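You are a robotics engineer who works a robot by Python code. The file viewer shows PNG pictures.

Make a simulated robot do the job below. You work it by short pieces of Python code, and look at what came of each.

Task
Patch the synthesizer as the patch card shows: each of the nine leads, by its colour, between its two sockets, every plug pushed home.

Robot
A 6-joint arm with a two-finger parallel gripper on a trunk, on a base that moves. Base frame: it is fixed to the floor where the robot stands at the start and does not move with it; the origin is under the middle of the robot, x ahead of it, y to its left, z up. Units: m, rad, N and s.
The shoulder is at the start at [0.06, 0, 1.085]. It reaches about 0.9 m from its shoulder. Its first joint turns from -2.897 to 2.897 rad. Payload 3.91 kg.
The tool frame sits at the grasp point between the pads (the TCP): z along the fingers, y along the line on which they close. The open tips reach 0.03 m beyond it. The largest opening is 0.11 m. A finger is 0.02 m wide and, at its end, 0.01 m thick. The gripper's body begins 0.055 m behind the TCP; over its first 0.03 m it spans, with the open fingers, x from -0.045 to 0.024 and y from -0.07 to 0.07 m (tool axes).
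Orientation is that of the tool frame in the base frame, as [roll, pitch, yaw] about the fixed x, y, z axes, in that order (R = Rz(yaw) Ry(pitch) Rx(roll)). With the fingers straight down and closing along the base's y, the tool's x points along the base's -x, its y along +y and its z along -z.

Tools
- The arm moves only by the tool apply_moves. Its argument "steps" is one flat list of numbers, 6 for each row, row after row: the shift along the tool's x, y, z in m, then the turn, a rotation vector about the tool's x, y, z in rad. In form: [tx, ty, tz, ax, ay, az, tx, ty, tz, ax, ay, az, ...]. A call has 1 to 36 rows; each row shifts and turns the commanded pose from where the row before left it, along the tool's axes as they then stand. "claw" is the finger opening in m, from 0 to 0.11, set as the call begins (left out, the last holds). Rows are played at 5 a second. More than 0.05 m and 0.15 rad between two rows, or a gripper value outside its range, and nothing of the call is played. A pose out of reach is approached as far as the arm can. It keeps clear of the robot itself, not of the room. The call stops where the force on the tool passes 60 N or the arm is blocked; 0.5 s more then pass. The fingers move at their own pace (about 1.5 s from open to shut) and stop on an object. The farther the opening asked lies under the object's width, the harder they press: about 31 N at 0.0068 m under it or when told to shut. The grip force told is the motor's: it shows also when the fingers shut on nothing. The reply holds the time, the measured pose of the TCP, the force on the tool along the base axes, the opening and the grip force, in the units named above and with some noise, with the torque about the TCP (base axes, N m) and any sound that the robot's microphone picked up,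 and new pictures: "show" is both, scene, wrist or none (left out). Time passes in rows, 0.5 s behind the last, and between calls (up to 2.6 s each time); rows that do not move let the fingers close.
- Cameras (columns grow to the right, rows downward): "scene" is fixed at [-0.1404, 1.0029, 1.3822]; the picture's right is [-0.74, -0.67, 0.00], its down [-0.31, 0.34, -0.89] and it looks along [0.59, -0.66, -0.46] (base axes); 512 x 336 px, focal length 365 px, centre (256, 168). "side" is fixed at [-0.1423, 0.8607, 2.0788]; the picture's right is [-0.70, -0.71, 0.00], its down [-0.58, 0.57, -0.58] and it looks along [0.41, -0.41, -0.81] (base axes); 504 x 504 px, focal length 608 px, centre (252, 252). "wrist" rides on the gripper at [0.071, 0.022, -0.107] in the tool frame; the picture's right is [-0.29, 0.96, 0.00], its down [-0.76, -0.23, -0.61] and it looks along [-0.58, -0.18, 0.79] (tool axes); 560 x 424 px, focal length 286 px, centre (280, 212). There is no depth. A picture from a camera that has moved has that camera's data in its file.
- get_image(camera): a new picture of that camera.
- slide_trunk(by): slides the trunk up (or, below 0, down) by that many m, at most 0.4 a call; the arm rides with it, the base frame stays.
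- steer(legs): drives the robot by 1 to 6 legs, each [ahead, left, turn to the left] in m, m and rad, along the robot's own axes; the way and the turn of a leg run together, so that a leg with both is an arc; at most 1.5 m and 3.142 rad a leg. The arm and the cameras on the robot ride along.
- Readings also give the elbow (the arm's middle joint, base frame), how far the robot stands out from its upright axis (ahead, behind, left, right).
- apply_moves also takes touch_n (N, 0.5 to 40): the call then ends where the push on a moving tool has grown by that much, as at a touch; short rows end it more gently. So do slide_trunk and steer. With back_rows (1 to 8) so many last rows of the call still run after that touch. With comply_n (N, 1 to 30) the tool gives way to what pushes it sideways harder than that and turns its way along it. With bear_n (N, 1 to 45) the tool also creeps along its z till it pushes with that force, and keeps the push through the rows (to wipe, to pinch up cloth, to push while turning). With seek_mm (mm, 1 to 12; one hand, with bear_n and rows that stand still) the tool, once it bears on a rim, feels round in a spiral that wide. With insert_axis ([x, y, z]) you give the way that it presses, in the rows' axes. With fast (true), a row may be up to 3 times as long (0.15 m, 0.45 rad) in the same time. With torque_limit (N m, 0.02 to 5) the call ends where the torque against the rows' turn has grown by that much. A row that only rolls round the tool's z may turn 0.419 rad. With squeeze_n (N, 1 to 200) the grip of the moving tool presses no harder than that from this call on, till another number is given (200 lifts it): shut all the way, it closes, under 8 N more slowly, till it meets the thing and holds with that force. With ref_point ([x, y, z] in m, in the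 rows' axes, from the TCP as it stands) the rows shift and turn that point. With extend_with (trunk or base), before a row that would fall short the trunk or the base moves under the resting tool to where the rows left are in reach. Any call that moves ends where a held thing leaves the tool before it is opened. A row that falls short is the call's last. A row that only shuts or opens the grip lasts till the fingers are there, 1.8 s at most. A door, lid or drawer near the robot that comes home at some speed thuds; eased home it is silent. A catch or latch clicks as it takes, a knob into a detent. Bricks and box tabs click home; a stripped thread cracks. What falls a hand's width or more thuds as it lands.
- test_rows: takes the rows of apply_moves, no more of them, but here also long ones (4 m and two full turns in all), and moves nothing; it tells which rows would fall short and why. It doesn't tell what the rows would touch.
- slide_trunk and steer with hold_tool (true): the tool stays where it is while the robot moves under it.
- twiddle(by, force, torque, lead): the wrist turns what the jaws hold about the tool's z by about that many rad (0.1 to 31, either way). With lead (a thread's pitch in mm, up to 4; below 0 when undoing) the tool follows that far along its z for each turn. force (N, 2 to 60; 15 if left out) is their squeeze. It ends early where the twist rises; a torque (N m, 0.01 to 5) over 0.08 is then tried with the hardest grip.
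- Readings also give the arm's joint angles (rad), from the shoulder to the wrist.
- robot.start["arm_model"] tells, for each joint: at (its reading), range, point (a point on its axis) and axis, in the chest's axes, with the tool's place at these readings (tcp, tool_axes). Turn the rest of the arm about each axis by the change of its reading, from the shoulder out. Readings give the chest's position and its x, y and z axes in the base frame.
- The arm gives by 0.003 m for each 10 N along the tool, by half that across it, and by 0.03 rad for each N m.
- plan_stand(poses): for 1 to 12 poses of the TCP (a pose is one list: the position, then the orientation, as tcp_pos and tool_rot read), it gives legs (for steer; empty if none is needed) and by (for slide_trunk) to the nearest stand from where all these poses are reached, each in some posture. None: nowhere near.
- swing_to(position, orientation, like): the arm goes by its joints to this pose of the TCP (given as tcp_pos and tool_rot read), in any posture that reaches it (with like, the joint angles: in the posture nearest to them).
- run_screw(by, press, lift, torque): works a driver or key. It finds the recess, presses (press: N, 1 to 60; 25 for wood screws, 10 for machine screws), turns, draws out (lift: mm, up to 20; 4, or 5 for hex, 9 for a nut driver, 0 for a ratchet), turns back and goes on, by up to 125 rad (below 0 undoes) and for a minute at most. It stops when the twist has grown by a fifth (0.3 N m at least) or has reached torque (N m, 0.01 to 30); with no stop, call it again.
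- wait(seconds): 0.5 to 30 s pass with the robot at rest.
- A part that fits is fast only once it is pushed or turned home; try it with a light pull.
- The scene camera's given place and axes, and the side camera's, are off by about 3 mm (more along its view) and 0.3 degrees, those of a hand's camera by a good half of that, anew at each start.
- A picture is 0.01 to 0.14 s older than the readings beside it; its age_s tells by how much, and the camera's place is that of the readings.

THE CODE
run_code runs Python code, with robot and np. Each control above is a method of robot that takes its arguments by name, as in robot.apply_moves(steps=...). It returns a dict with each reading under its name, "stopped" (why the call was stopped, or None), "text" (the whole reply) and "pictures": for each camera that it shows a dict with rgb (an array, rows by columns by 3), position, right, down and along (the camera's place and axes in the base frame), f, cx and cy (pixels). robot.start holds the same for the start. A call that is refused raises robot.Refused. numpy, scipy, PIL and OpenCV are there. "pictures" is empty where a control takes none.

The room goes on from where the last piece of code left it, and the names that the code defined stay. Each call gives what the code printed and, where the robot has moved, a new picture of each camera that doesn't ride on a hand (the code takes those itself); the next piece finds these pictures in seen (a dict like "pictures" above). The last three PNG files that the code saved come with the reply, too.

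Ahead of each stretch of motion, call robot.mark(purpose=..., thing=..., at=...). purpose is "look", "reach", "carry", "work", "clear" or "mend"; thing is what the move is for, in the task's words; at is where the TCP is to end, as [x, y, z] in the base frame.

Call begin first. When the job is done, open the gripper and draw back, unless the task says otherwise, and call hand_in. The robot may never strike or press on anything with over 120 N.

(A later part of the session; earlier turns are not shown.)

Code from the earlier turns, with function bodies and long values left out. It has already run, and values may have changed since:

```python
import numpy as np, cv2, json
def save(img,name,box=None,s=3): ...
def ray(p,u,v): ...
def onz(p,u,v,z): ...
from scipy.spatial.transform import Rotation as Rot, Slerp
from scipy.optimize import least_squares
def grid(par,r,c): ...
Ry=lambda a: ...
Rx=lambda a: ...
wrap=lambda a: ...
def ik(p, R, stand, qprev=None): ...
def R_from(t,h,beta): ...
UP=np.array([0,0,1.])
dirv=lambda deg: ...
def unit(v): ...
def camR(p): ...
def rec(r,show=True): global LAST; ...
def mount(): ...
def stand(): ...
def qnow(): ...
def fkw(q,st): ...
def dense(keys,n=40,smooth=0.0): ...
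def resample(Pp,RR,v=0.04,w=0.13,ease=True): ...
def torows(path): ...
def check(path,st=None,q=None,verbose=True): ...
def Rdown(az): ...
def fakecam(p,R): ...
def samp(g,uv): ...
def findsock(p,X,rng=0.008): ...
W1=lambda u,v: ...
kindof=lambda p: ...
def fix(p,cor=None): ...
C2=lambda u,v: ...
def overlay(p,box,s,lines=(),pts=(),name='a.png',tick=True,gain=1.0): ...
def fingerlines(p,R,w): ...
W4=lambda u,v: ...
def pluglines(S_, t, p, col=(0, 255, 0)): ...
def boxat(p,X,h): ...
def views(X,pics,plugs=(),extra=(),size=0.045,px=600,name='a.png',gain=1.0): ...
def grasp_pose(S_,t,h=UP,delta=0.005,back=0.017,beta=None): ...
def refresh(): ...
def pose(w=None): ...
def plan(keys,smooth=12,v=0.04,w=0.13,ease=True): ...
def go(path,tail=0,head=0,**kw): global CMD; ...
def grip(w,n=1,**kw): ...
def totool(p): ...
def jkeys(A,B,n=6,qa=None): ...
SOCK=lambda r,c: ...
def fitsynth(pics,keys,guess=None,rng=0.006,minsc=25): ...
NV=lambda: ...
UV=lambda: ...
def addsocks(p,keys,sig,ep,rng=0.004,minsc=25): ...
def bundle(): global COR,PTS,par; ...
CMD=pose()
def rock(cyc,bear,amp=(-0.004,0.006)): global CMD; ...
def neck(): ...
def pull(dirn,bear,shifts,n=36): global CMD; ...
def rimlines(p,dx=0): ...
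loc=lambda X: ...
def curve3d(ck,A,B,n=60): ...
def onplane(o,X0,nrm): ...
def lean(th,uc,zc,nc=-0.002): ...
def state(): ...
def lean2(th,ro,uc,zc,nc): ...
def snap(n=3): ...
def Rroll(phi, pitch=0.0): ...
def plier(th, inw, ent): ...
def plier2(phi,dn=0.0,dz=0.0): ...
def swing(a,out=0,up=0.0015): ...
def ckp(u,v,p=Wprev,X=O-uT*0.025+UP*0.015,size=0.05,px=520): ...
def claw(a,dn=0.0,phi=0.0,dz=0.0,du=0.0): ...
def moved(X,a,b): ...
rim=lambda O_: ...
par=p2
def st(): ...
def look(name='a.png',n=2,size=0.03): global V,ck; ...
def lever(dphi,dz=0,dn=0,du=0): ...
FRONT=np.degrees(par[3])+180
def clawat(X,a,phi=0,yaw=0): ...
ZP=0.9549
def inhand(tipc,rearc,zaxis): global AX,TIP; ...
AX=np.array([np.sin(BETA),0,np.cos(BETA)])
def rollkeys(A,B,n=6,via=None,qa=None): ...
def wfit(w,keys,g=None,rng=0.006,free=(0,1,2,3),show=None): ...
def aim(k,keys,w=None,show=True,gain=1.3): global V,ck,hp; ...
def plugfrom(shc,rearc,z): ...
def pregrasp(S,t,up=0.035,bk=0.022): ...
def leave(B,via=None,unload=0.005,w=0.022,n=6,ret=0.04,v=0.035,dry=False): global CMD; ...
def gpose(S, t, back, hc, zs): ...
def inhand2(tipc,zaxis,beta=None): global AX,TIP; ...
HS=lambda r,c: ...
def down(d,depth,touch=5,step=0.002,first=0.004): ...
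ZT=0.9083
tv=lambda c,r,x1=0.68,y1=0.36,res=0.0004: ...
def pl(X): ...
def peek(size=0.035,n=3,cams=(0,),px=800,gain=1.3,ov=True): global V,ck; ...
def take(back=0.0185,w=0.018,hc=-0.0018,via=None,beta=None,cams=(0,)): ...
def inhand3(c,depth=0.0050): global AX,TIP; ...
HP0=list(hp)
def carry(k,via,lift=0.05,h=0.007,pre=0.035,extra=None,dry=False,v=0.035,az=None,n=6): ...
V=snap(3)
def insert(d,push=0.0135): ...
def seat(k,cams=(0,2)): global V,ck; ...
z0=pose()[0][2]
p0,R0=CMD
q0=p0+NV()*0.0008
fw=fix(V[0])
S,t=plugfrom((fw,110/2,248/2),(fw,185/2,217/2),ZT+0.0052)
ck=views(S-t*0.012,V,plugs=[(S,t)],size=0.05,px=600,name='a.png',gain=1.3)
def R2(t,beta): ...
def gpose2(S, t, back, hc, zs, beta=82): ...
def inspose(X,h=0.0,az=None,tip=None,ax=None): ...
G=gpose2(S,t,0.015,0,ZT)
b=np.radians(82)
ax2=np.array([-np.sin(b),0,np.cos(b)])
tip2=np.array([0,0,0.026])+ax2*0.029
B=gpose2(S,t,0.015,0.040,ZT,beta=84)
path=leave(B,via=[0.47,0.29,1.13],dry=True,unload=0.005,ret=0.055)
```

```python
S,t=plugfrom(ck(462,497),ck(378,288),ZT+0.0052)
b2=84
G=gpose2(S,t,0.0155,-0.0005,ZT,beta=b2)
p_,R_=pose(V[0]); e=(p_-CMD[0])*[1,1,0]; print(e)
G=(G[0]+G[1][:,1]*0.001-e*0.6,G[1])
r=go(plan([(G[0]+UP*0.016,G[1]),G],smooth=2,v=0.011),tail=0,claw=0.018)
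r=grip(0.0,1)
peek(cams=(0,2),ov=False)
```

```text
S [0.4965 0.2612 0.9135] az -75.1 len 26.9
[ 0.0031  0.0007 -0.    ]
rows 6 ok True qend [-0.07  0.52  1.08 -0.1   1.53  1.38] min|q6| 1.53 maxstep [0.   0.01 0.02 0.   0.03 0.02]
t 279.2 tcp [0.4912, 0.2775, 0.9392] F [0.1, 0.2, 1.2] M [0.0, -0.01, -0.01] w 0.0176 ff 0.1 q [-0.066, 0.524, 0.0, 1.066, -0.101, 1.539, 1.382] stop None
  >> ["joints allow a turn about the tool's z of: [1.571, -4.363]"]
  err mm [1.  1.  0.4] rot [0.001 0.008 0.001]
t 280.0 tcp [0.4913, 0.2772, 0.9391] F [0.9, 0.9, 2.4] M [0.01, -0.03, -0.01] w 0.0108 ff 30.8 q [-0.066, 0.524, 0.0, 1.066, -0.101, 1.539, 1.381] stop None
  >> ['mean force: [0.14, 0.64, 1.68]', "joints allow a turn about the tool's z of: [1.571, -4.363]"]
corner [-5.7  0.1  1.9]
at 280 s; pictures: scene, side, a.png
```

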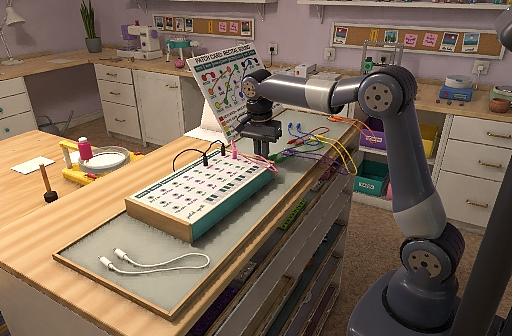

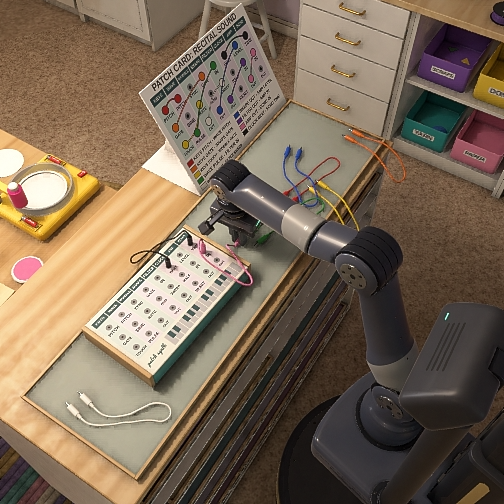

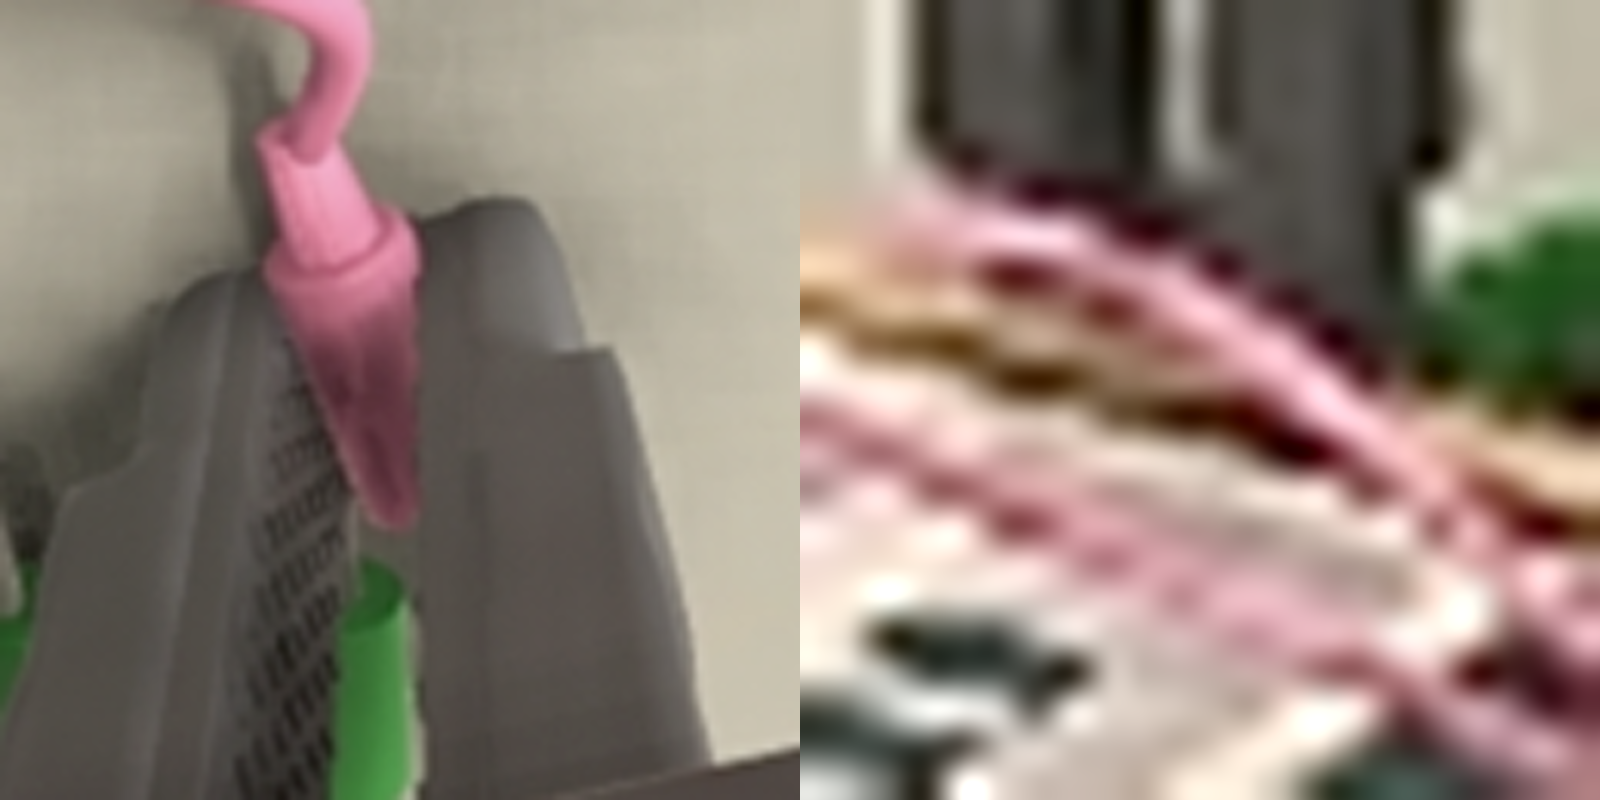

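```python
def inhand4(c,zs):
    global TIP,AX
    p_,R_=pose(V[0]); o,dd=ray(*c); o=R_.T@(o-p_); dd=R_.T@dd
    up=R_.T@UP; AX=unit(np.array([-1,0,0])-up*(up@np.array([-1,0,0]))); AX[1]=0; AX=unit(AX); nrm=np.array([-AX[2],0,AX[0]]); nrm*=np.sign(nrm@up)
    co=np.array([0.01,0,0.03]); X=o+dd*(0.0050-(o-co)@nrm)/(dd@nrm)
    TIP=X+AX*0.0395; TIP[1]=-0.001
    print('rear',np.round(X*1000,1),'TIP',np.round(TIP*1000,1),'beta %.1f'%np.degrees(np.arctan2(AX[0],AX[2])),'beyond low edge %.1f'%((TIP-np.array([-0.01,0,0.03]))@AX*1000))
inhand4(ck(342,250),ZT)
def jpath(A,B,qa=None,qb=None,n=12):
    st=stand(); qa=ik(*A,st,qnow()) if qa is None else qa
    if qb is None: qb=min(ik(*B,st),key=lambda q:np.abs(q-qa).sum())
    return qa,qb,[fkw(qa+(qb-qa)*f,st) for f in np.linspace(0,1,n+1)]
A=(CMD[0]+UP*0.11-NV()*0.02,CMD[1]); B=inspose(grid(HP0,2,6),0.045)
qa,qb,P=jpath(A,B); print(np.round(qa,2),np.round(qb,2))
for p,R in P: print(np.round(p+R@TIP,3),np.round(p+R@np.array([-0.045,0,-0.055]),3),np.round([(p+R@np.array([-0.0,y,-0.055]))[2] for y in(-.07,.07)],3))
```

```text
rear [11.3 -0.6 24.8] TIP [-28.   -1.   28.8] beta -84.2 beyond low edge 17.8
[-0.06  0.47  0.82 -0.11  1.83  1.35] [-0.42 -0.02  2.    0.72 -0.4   2.49]
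[0.478 0.245 1.023] [0.481 0.238 1.108] [1.103 1.103]
[0.494 0.276 1.009] [0.486 0.261 1.093] [1.08 1.1 ]
[0.507 0.308 0.998] [0.488 0.286 1.079] [1.061 1.099]
[0.515 0.34  0.991] [0.486 0.31  1.066] [1.044 1.099]
[0.52  0.37  0.987] [0.482 0.334 1.054] [1.033 1.098]
[0.521 0.397 0.986] [0.475 0.355 1.044] [1.025 1.098]
[0.52  0.419 0.987] [0.466 0.374 1.035] [1.021 1.095]
[0.516 0.435 0.989] [0.454 0.388 1.027] [1.02  1.091]
[0.509 0.444 0.993] [0.442 0.399 1.019] [1.022 1.085]
[0.501 0.446 0.996] [0.427 0.405 1.012] [1.026 1.076]
[0.49  0.44  0.998] [0.412 0.406 1.005] [1.029 1.065]
[0.477 0.427 0.999] [0.395 0.402 0.998] [1.033 1.051]
[0.46  0.408 0.999] [0.377 0.393 0.991] [1.035 1.035]
at 280 s; pictures: none, as the robot has not moved
```

```python
A=(CMD[0]+UP*0.14-NV()*0.06+UV()*0.01,CMD[1]); B=inspose(grid(HP0,2,6)-NV()*0.035,0.085)
qa,qb,P=jpath(A,B); print(np.round(qa,2),np.round(qb,2))
for p,R in P: print(np.round(p+R@TIP,3),np.round(p+R@np.array([-0.045,0,-0.055]),3),np.round([(p+R@np.array([-0.0,y,-0.055]))[2] for y in(-.07,.07)],3))
E=inspose(grid(HP0,2,6),0.007)
check([B]+resample(*dense([B,(E[0]+UP*0.03,E[1]),E],smooth=6),v=0.03),q=qb)
```

```text
[-0.08  0.36  0.87 -0.11  1.89  1.36] [-0.46 -0.18  2.    1.14 -0.33  2.06]
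[0.437 0.249 1.053] [0.44  0.241 1.138] [1.133 1.133]
[0.454 0.287 1.04 ] [0.446 0.27  1.124] [1.112 1.133]
[0.466 0.328 1.033] [0.448 0.3   1.112] [1.094 1.136]
[0.473 0.368 1.031] [0.447 0.33  1.103] [1.082 1.14 ]
[0.476 0.404 1.033] [0.442 0.357 1.096] [1.074 1.145]
[0.477 0.435 1.039] [0.435 0.38  1.091] [1.071 1.15 ]
[0.474 0.458 1.047] [0.426 0.399 1.086] [1.072 1.153]
[0.471 0.471 1.055] [0.415 0.412 1.082] [1.075 1.152]
[0.466 0.476 1.061] [0.403 0.42  1.077] [1.08  1.147]
[0.459 0.47  1.064] [0.39 0.42 1.07] [1.083 1.137]
[0.451 0.456 1.061] [0.376 0.415 1.06 ] [1.085 1.121]
[0.44  0.432 1.053] [0.36  0.404 1.047] [1.082 1.1  ]
[0.426 0.402 1.039] [0.342 0.388 1.031] [1.075 1.075]
rows 6 ok True qend [-0.42  0.05  2.07  0.55 -0.51  2.68] min|q6| 0.33 maxstep [0.02 0.06 0.03 0.19 0.07 0.2 ]
at 280 s; pictures: none, as the robot has not moved
```

```python
def swing(B,qb):
    global CMD
    r=rec(robot.swing_to(position=[float(x) for x in B[0]],orientation=[float(x) for x in Rot.from_matrix(B[1]).as_euler('xyz')],like=[float(x) for x in (qb[0],qb[1],0,qb[2],qb[3],qb[4],qb[5])]))
    p,R=pose(); print('  err mm',np.round((p-B[0])*1000,1),np.round(Rot.from_matrix(R@B[1].T).as_rotvec(),3))
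    CMD=(p,R) if r['stopped'] else B
    return r
robot.mark(purpose='carry',thing='pink lead, second plug',at=[float(x) for x in E[0]])
r=go(plan([(CMD[0]+UP*0.05,CMD[1]),A],smooth=8,v=0.035))
r=swing(B,qb)
V=snap(2)
save(V[0]['rgb'],'w.png',None,2)
ck2=views(SOCK(2,6)+UP*0.04,V[1:],size=0.14,px=700,name='b.png',gain=1.1)
```

```text
rows 6 ok True qend [-0.08  0.36  0.87 -0.11  1.89  1.36] min|q6| 1.54 maxstep [0.   0.05 0.08 0.   0.09 0.01]
t 281.7 tcp [0.4294, 0.2798, 1.079] F [0.8, -0.8, -0.1] M [0.01, -0.01, 0.01] w 0.0108 ff 31.3 q [-0.084, 0.367, 0.0, 0.866, -0.108, 1.897, 1.361] stop None
  >> ["joints allow a turn about the tool's z of: [1.571, -4.363]"]
  err mm [-0.6  2.1  0.1] rot [-0.001  0.009 -0.001]
Traceback (most recent call last):
  File "code121", line 10, in <module>
    r=swing(B,qb)
  File "code121", line 4, in swing
    r=rec(robot.swing_to(position=[float(x) for x in B[0]],orientation=[float(x) for x in Rot.from_matrix(B[1]).as_euler('xyz')],like=[float(x) for x in (qb[0],qb[1],0,qb[2],qb[3],qb[4],qb[5])]))
          ~~~~~~~~~~~~~~^^^^^^^^^^^^^^^^^^^^^^^^^^^^^^^^^^^^^^^^^^^^^^^^^^^^^^^^^^^^^^^^^^^^^^^^^^^^^^^^^^^^^^^^^^^^^^^^^^^^^^^^^^^^^^^^^^^^^^^^^^^^^^^^^^^^^^^^^^^^^^^^^^^^^^^^^^^^^^^^^^^^^^^^^^
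Refused: it found no way there; nothing moved
at 282 s; pictures: scene, side
```

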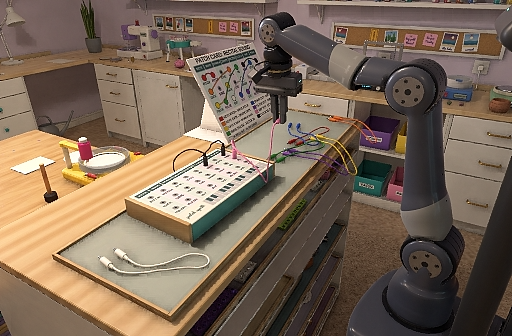

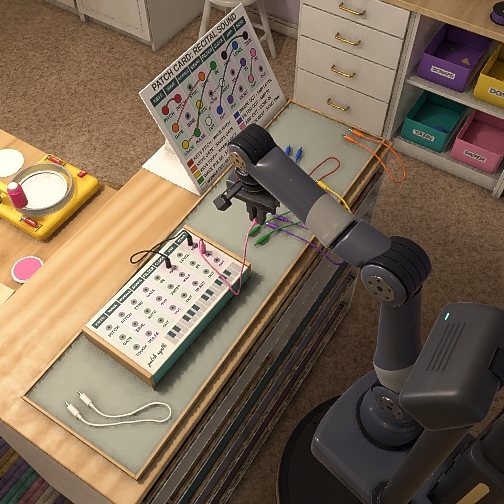

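```python
def test(path):
    rows=torows(path)
    if len(rows)>36:
        idx=np.unique(np.linspace(0,len(path)-1,37).round().astype(int)); rows=torows([path[i] for i in idx])
    r=robot.test_rows(steps=[float(x) for x in rows.ravel()]); print(r['text'][-600:]); return r
qa,qb,P=jpath(CMD,B,n=24)
test([CMD]+P[1:]+[(E[0]+UP*0.03,E[1]),E])
for daz in (0,-20,20,35):
    E2=inspose(grid(HP0,2,6),-0.014,az=FRONT+daz)
    r=robot.plan_stand(poses=[[float(x) for x in list(E2[0])+list(Rot.from_matrix(E2[1]).as_euler('xyz'))]]); print(daz,r['text'][-200:])
```

```text
every row is in reach
0 legs: []
by: 0.0
-20 legs: []
by: 0.0
20 legs: []
by: 0.0
35 legs: []
by: 0.0
at 282 s; pictures: scene, side
```

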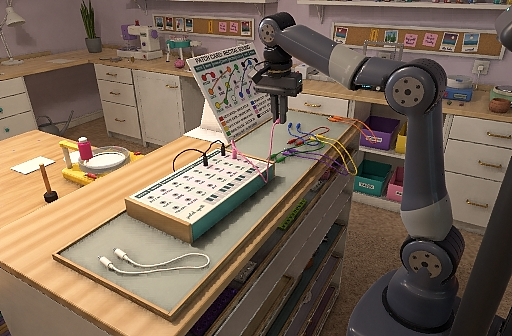

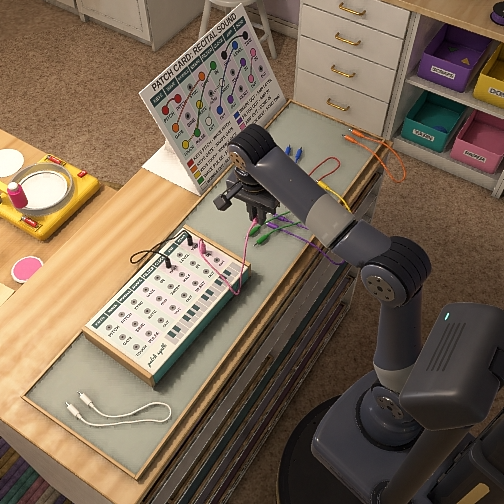

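```python
def wpath(A,B,via,qa,qb,n=120,tip=None):
    # wrist joints run straight from qa to qb, the plug's tip follows a Bezier curve
    tip=TIP if tip is None else tip; st=stand(); a=A[0]+A[1]@tip; b=B[0]+B[1]@tip; out=[]; q=qa.copy()
    pts=[a]+[np.array(v,float) for v in via]+[b]
    for f in np.linspace(0,1,n+1):
        Pz=list(pts)
        while len(Pz)>1: Pz=[(1-f)*u+f*v for u,v in zip(Pz[:-1],Pz[1:])]
        w=qa[3:]+(qb[3:]-qa[3:])*f
        def res(x):
            p,R=fkw(np.concatenate([x,w]),st); return p+R@tip-Pz[0]
        q=np.concatenate([least_squares(res,q[:3]).x,w]); out.append(fkw(q,st))
    out[0]=A; out[-1]=B
    return out
def seq(P,v=0.035,w=0.13):
    return resample(np.array([p for p,R in P]),Rot.from_matrix([R for p,R in P]),v=v,w=w)
B1=(E[0]+UP*0.025,E[1]); st_=stand()
qa=ik(*CMD,st_,qnow()); qb=min(ik(*B1,st_),key=lambda q:np.abs(q-qa).sum())
P=wpath(CMD,B1,[[0.42,0.33,1.07],[0.44,0.40,1.06]],qa,qb)
P+=[(B1[0]-UP*z,B1[1]) for z in np.linspace(0.002,0.025,10)]
path=seq(P); Q=check(path); print(np.round(Q[:,3:],2).T); test(path)
print(np.round([min((p+R@np.array([x,y,-0.055]))[2] for x,y in[(-.045,0),(-.02,.07),(-.02,-.07)]) for p,R in path],3))
```

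```text
rows 20 ok True qend [-0.42  0.05  2.07  0.55 -0.51  2.68] min|q6| 0.07 maxstep [0.04 0.07 0.09 0.05 0.15 0.1 ]
[[-0.11 -0.09 -0.05 -0.01  0.03  0.07  0.11  0.15  0.19  0.23  0.27  0.32  0.36  0.4   0.44  0.49  0.53  0.58  0.63  0.59  0.55]
 [ 1.9   1.82  1.7   1.58  1.45  1.33  1.21  1.09  0.96  0.84  0.72  0.59  0.46  0.34  0.2   0.07 -0.07 -0.21 -0.36 -0.48 -0.51]
 [ 1.36  1.39  1.45  1.52  1.58  1.65  1.71  1.77  1.84  1.9   1.96  2.03  2.1   2.16  2.23  2.3   2.37  2.45  2.53  2.63  2.68]]
every row is in reach
[1.135 1.133 1.126 1.119 1.111 1.102 1.094 1.086 1.078 1.071 1.064 1.057 1.05  1.044 1.038 1.032 1.018 1.002 0.986 0.964 0.953]
at 282 s; pictures: scene, side
```

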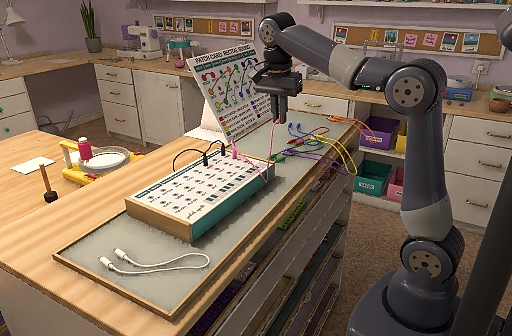

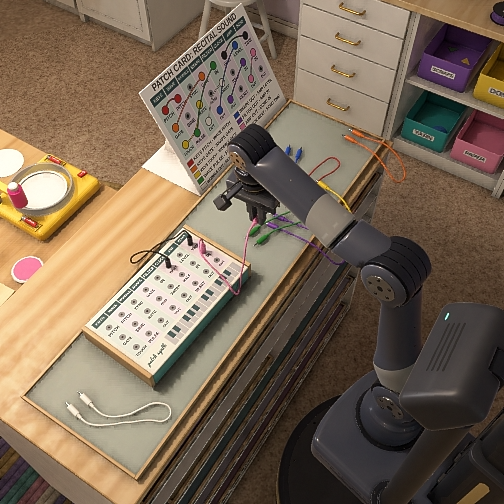

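```python
P=P[:-10]
r=go(seq(P),tail=2)
V=snap(3)
save(V[0]['rgb'],'w.png',None,2)
p_,R_=pose(V[0])
ck=views(p_+R_@TIP,V[1:],size=0.035,px=700,name='a.png',gain=1.1,plugs=[(p_+R_@(TIP-AX*0.0135),R_@AX)])
save(V[2]['rgb'],'c.png',(150,80,370,250),5)
```

```text
rows 19 ok True qend [-0.42  0.    2.03  0.65 -0.44  2.56] min|q6| 0.04 maxstep [0.04 0.08 0.09 0.05 0.15 0.08]
t 286.1 tcp [0.4361, 0.4028, 1.0166] F [-0.2, 0.2, 0.5] M [0.0, 0.02, 0.0] w 0.0108 ff 31.1 q [-0.41, 0.005, 0.0, 2.026, 0.641, -0.429, 2.576] stop None
  >> ['mean force: [-0.26, -0.34, -0.4]', "joints allow a turn about the tool's z of: [0.349, -5.585]"]
  err mm [ 1.8 -0.4 -0.2] rot [ 0.002  0.006 -0.   ]
at 286 s; pictures: scene, side, w.png, a.png, c.png
```

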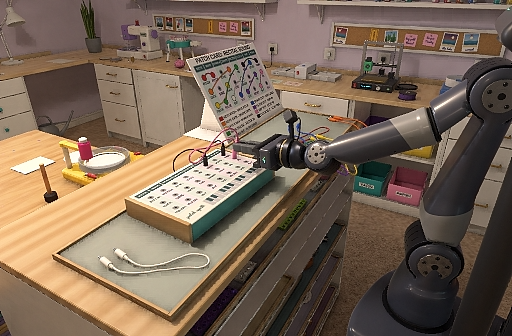

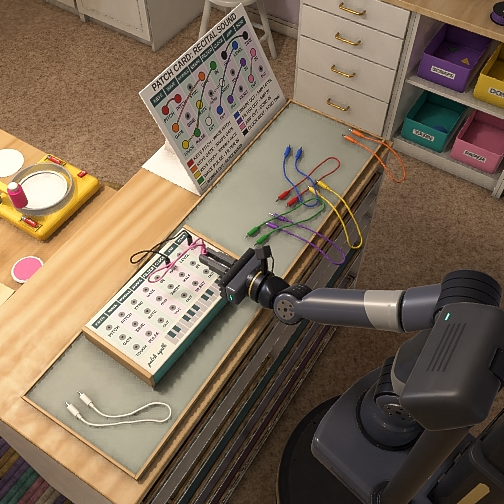

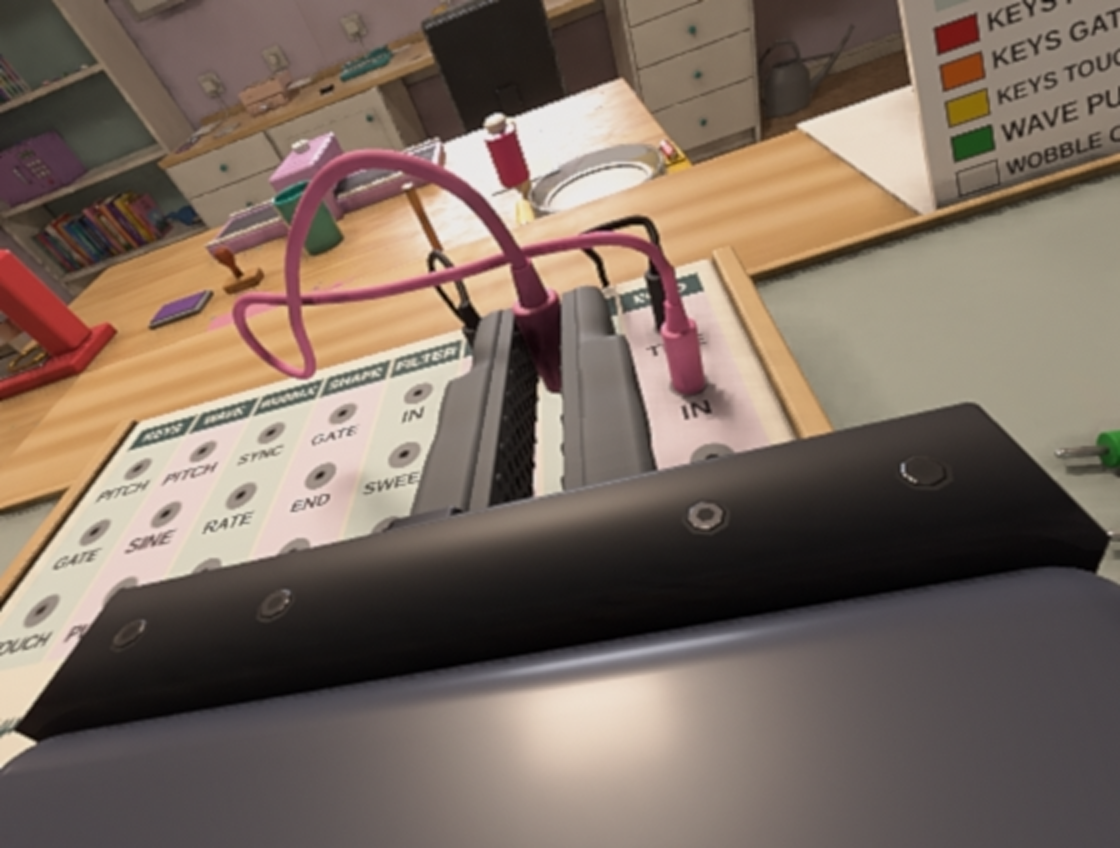

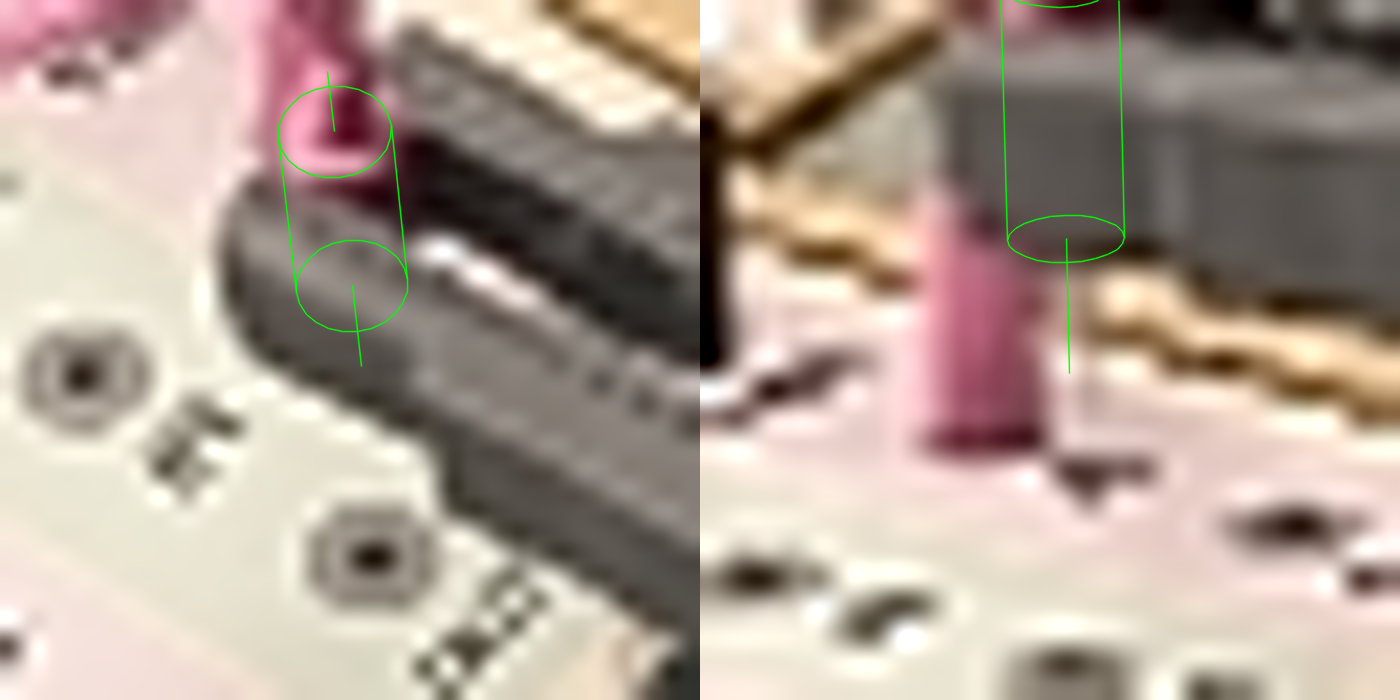

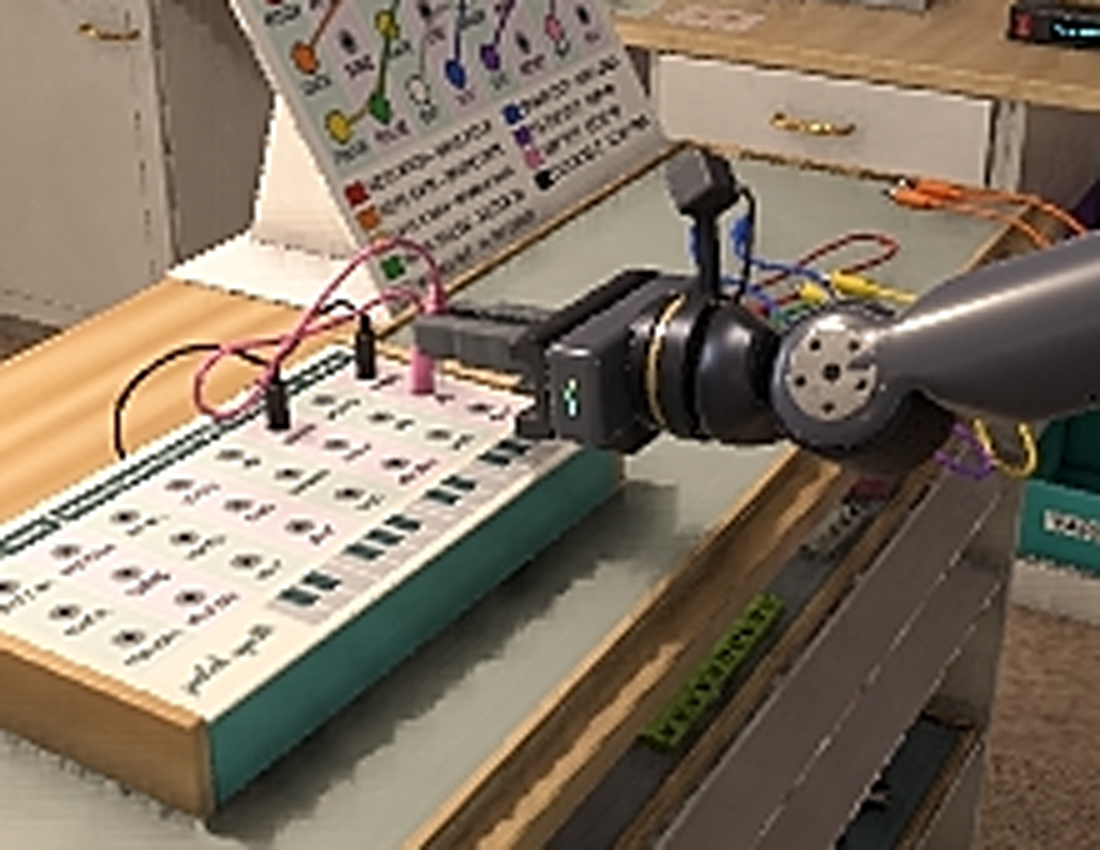

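```python
hp=list(HP0)
KL=[(0,0),(0,1),(0,2),(0,3),(0,4),(1,0),(1,1),(1,2),(1,3),(1,4),(2,0)]
d=aim((2,6),KL,show=False)
p0,R0=CMD
r=go(plan([(p0+d*[1,1,0.5],R0),(p0+d+UP*0.005,R0)],smooth=2,v=0.012),tail=2)
V=snap(6)
d=aim((2,6),KL,show=False)
save(V[0]['rgb'],'w.png',None,2)
p_,R_=pose(V[0]); H=grid(hp,2,6)
ck=views(H+UP*0.005,V[1:],size=0.025,px=700,name='a.png',gain=0.8,plugs=[(p_+R_@(TIP-AX*0.0135),R_@AX)],extra=[([H,H+UP*0.002],(255,0,0))])
```

```text
[((0, 0), 48, [-0.1, -0.1]), ((0, 1), 52, [-0.1, -0.1]), ((0, 2), 49, [-0.1, -0.0]), ((0, 3), 52, [-0.1, 0.0]), ((0, 4), 50, [0.0, 0.1]), ((1, 0), 51, [0.1, -0.1]), ((1, 1), 55, [-0.1, 0.0]), ((1, 2), 52, [0.1, -0.1]), ((1, 3), 57, [0.0, 0.0]), ((1, 4), 53, [0.1, 0.1]), ((2, 0), 53, [0.1, 0.1])]
[0.4834 0.5098 0.9542 0.1595 0.038  0.038 ]
hole-tip n,u,z [ -0.63   2.8  -31.44] axis [-0.005  0.003]
rows 4 ok True qend [-0.43  0.06  2.07  0.56 -0.52  2.67] min|q6| 0.43 maxstep [0.01 0.02 0.02 0.03 0.03 0.04]
t 287.4 tcp [0.4341, 0.4042, 0.9906] F [0.4, 0.2, 0.3] M [-0.01, -0.01, 0.0] w 0.0108 ff 31.1 q [-0.422, 0.054, 0.0, 2.077, 0.555, -0.517, 2.677] stop None
  >> ['mean force: [0.15, 0.07, 0.2]', "joints allow a turn about the tool's z of: [0.349, -5.585]"]
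  err mm [1.  0.2 0.3] rot [0.001 0.003 0.001]
[((0, 0), 46, [-0.0, -0.0]), ((0, 1), 50, [-0.2, 0.1]), ((0, 2), 47, [-0.2, 0.1]), ((0, 3), 35, [0.8, -0.2]), ((0, 4), 47, [-0.3, 0.3]), ((1, 0), 49, [0.0, -0.1]), ((1, 1), 54, [-0.0, -0.1]), ((1, 2), 50, [-0.1, 0.0]), ((1, 3), 51, [0.1, -0.1]), ((1, 4), 42, [0.1, 0.0])]
[0.4843 0.5108 0.9549 0.1606 0.038  0.038 ]
hole-tip n,u,z [ 1.82  0.2  -4.96] axis [-0.002  0.001]
at 287 s; pictures: scene, side, w.png, a.png
```

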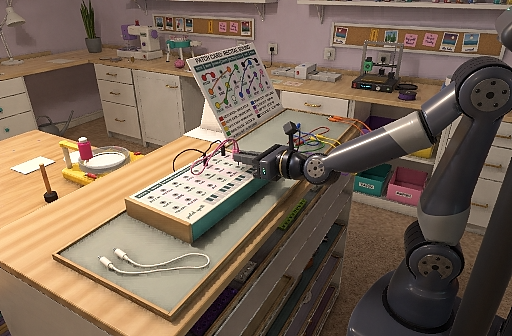

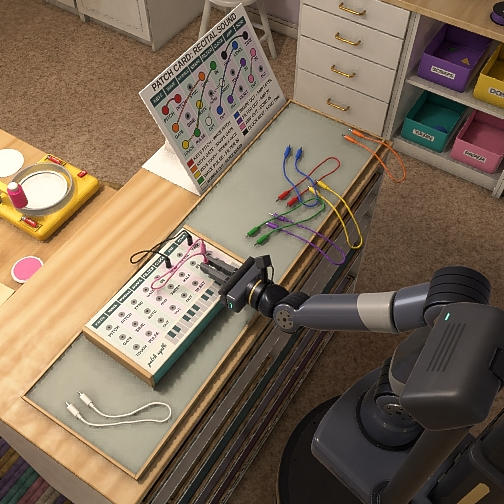

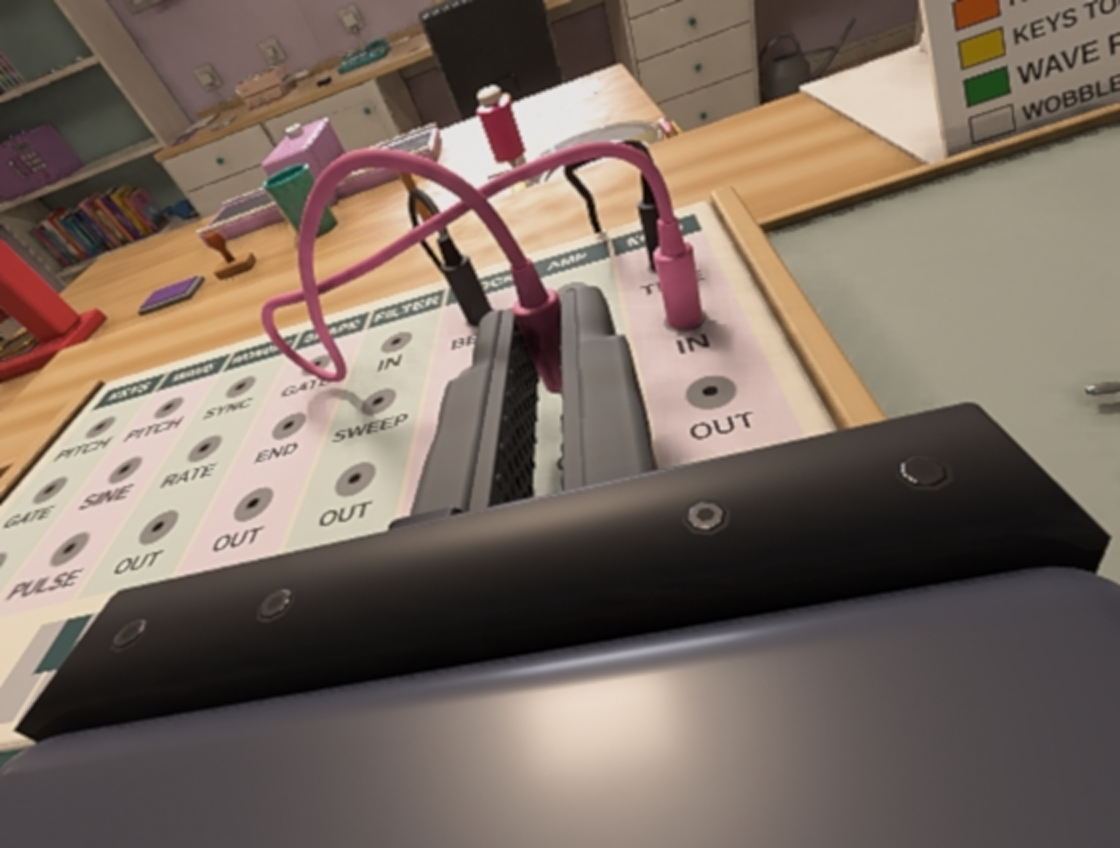

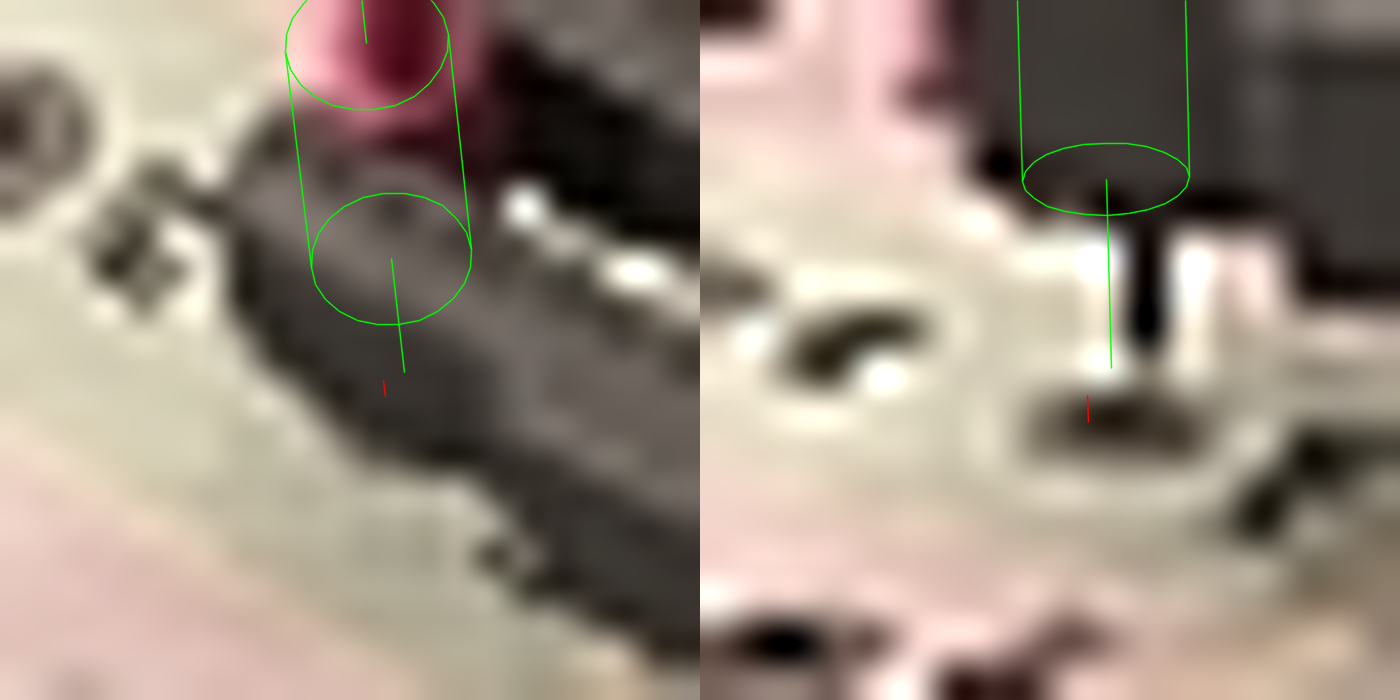

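```python
d=aim((2,6),[(2,7),(2,4),(2,3),(2,2),(1,3),(0,4),(1,2)],show=False)
d=d+NV()*0.0003
robot.mark(purpose='work',thing='pink lead, second plug into AMP OUT',at=[float(x) for x in CMD[0]+d-UP*0.014])
def down(d,depth,touch=5,step=0.002,first=0.004):
    p0,R0=CMD; h=-d[2]; q0=p0+d*[1,1,0]
    z=min(0.002,max(h-0.002,0)); zs=[z]
    while z<h+depth-1e-6:
        z=min(z+(first if z+first<h-0.001 else step),h+depth); zs.append(z)
    path=[CMD]+[(q0-UP*z,R0) for z in zs]
    return go(path,tail=0,touch_n=touch)
def insert(d,touch=7):
    z0=pose()[0][2]; h=-d[2]
    r=down(d,0.008,touch=touch)
    got=z0-pose()[0][2]-h; print('depth %.1f'%(got*1000))
    if got<0.0045 : return r,False
    F=np.array(r['contact_force'])*[1,1,0]; F=F*(np.linalg.norm(F)>2)
    p1,R0=CMD; left=0.0145-got+0.0062
    n=int(np.ceil(left/0.002)); path=[CMD]+[(p1+F*0.0002-UP*left*(i+1)/n,R0) for i in range(n)]
    r=go(path,tail=0,touch_n=17); print('depth %.1f'%((z0-pose()[0][2]-h)*1000))
    return r,'snap' in r['text']
r,ok=insert(d); print(ok)
seat((2,6),cams=(0,1,2))
save(V[0]['rgb'],'w.png',None,2)
```

```text
[((2, 7), 61, [-0.1, 0.1]), ((2, 4), 53, [0.2, 0.0]), ((2, 3), 60, [0.1, -0.1]), ((2, 2), 55, [-0.2, 0.1]), ((1, 3), 51, [0.2, -0.2]), ((0, 4), 48, [-0.1, 0.0]), ((1, 2), 50, [-0.2, -0.0])]
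[0.4839 0.5103 0.9553 0.161  0.038  0.038 ]
hole-tip n,u,z [ 1.41 -0.33 -4.51] axis [-0.002  0.001]
rows 7 ok True qend [-0.42  0.09  2.09  0.52 -0.56  2.72] min|q6| 0.52 maxstep [0.   0.01 0.01 0.01 0.01 0.01]
t 289.1 tcp [0.4363, 0.405, 0.9767] F [0.2, -1.1, 3.4] M [-0.06, -0.07, -0.03] w 0.0108 ff 31.1 q [-0.424, 0.089, 0.0, 2.093, 0.513, -0.565, 2.726] stop None
  >> ["joints allow a turn about the tool's z of: [0.175, -5.76]"]
  err mm [ 0.1 -0.7 -0.1] rot [ 0.001 -0.001 -0.002]
depth 8.4
rows 7 ok True qend [-0.43  0.12  2.11  0.48 -0.6   2.76] min|q6| 0.56 maxstep [0.   0.   0.   0.01 0.01 0.01]
t 290.7 tcp [0.4354, 0.4047, 0.9689] F [-2.3, -0.5, 11.6] M [0.02, -0.17, 0.02] w 0.0108 ff 30.9 q [-0.421, 0.11, 0.0, 2.107, 0.473, -0.604, 2.77] stop None
  >> ["joints allow a turn about the tool's z of: [0.175, -5.76]", 'heard: snap']
  err mm [-0.4 -0.3  3.8] rot [ 0.004 -0.007  0.002]
depth 16.8
True
at 291 s; pictures: scene, side, a.png, w.png
```

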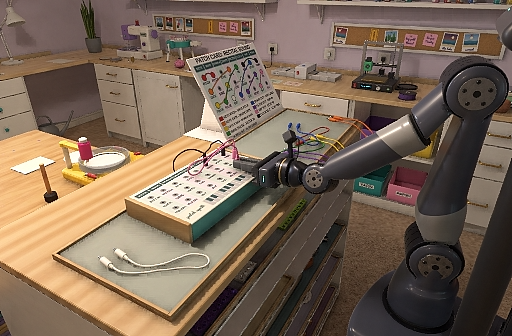

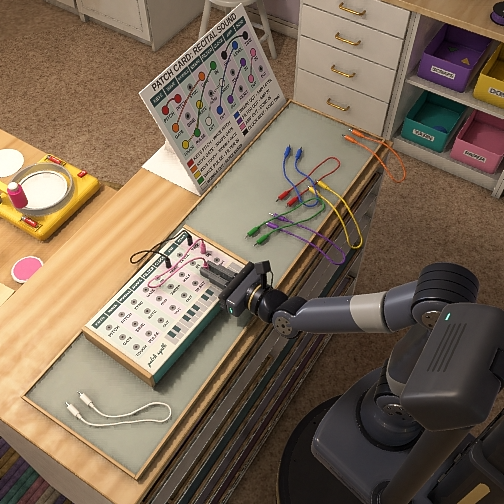

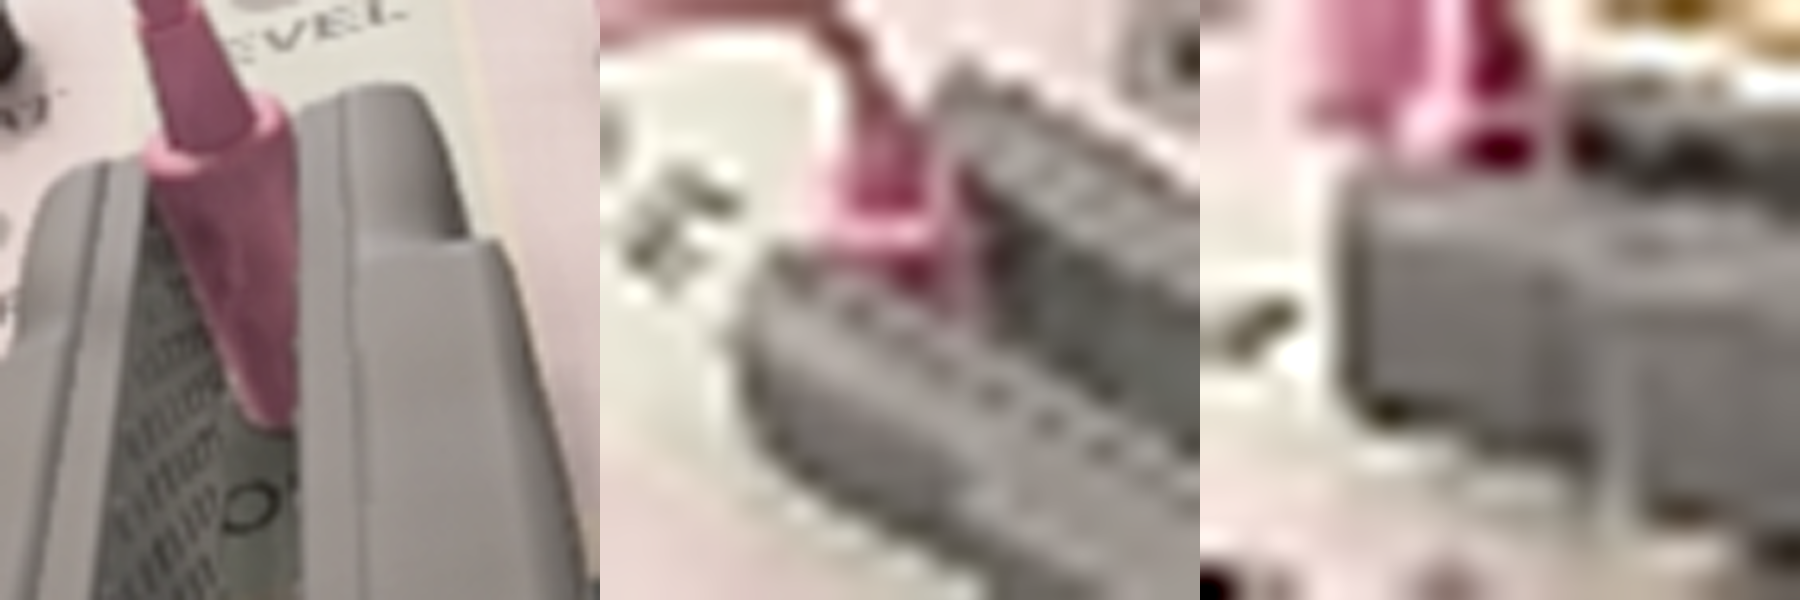

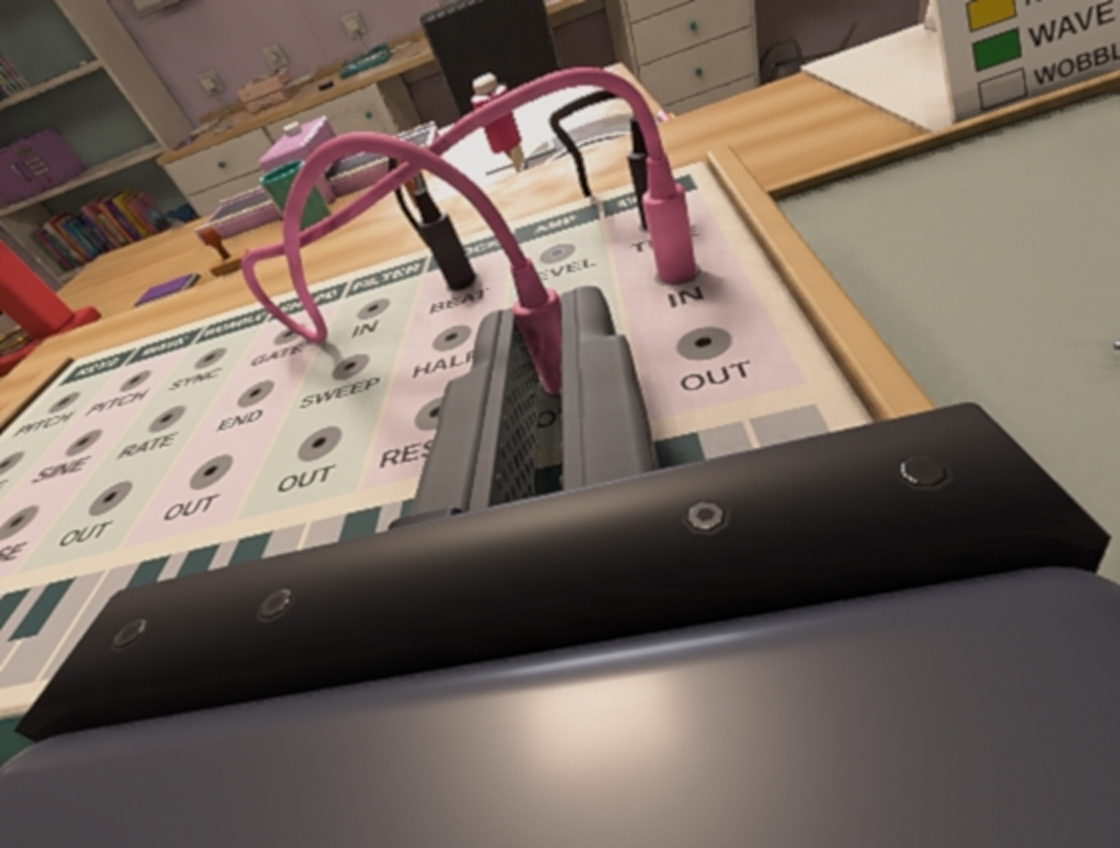

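```python
V=snap(6)
ck=views(SOCK(1,4.8)+UP*0.03,V,size=0.10,px=650,name='a.png',gain=1.1)
```

```text
at 291 s; pictures: a.png
```

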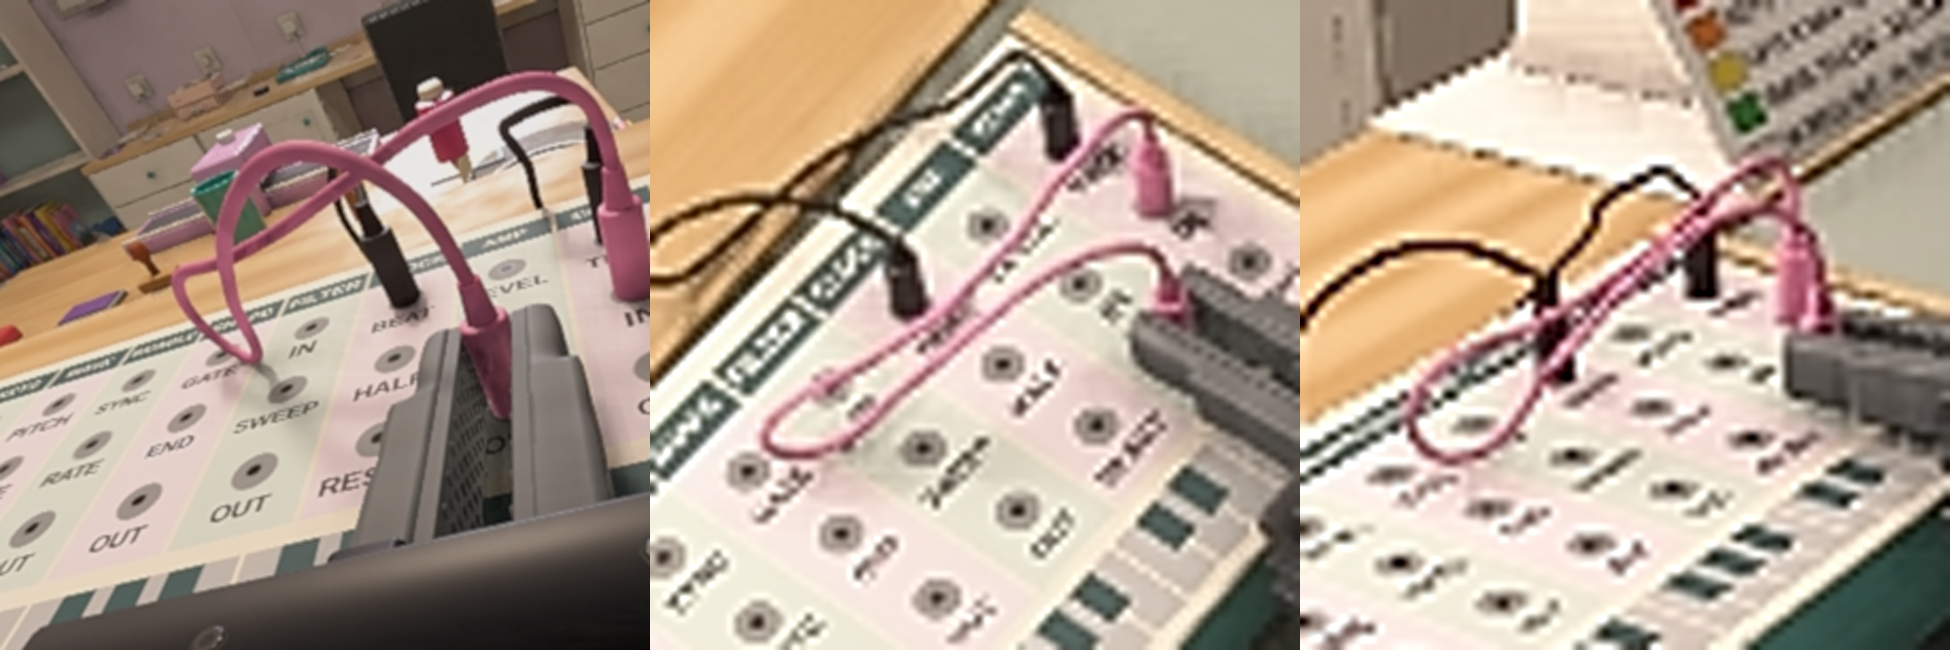

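```python
def rc(X):
    d=X-grid(par,0,0); return np.round([-(d@NV())/0.038,-(d@UV())/0.038,(X[2]-ZP)*1000],1)
Bw=[(470,270),(440,205),(380,160),(300,143),(250,165),(225,220),(228,290),(245,340),(252,360)]
Bs=[(1168,270),(1150,252),(1110,248),(1050,275),(980,320),(920,372),(870,420),(830,446),(790,452)]
Aw=[(610,160),(595,100),(540,78),(460,100),(380,160),(300,215),(230,258),(180,270),(185,305),(215,340)]
As=[(1148,140),(1140,118),(1115,122),(1080,160),(1030,225),(980,275),(920,325),(850,365),(800,398),(768,430),(772,448)]
print('B',[rc(X).tolist() for X,e in curve3d(ck,Bw,Bs,150)])
print('A',[rc(X).tolist() for X,e in curve3d(ck,Aw,As,150)])
```

```text
B [[1.2, 5.9, 22.2], [1.9, 5.9, 49.6], [2.1, 5.8, 62.9], [2.4, 5.6, 73.0], [1.6, 5.0, 66.9], [1.3, 4.5, 55.4], [1.0, 4.0, 34.3], [0.6, 3.7, 12.1], [0.4, 3.5, 1.9]]
A [[1.0, 7.0, 36.6], [1.0, 6.9, 50.6], [1.3, 6.7, 61.6], [1.0, 6.2, 60.6], [1.0, 5.5, 54.1], [0.9, 4.8, 46.5], [0.6, 4.0, 38.2], [0.4, 3.4, 37.5], [0.2, 3.1, 23.9], [0.2, 3.2, 8.9]]
at 291 s; pictures: none, as the robot has not moved
```

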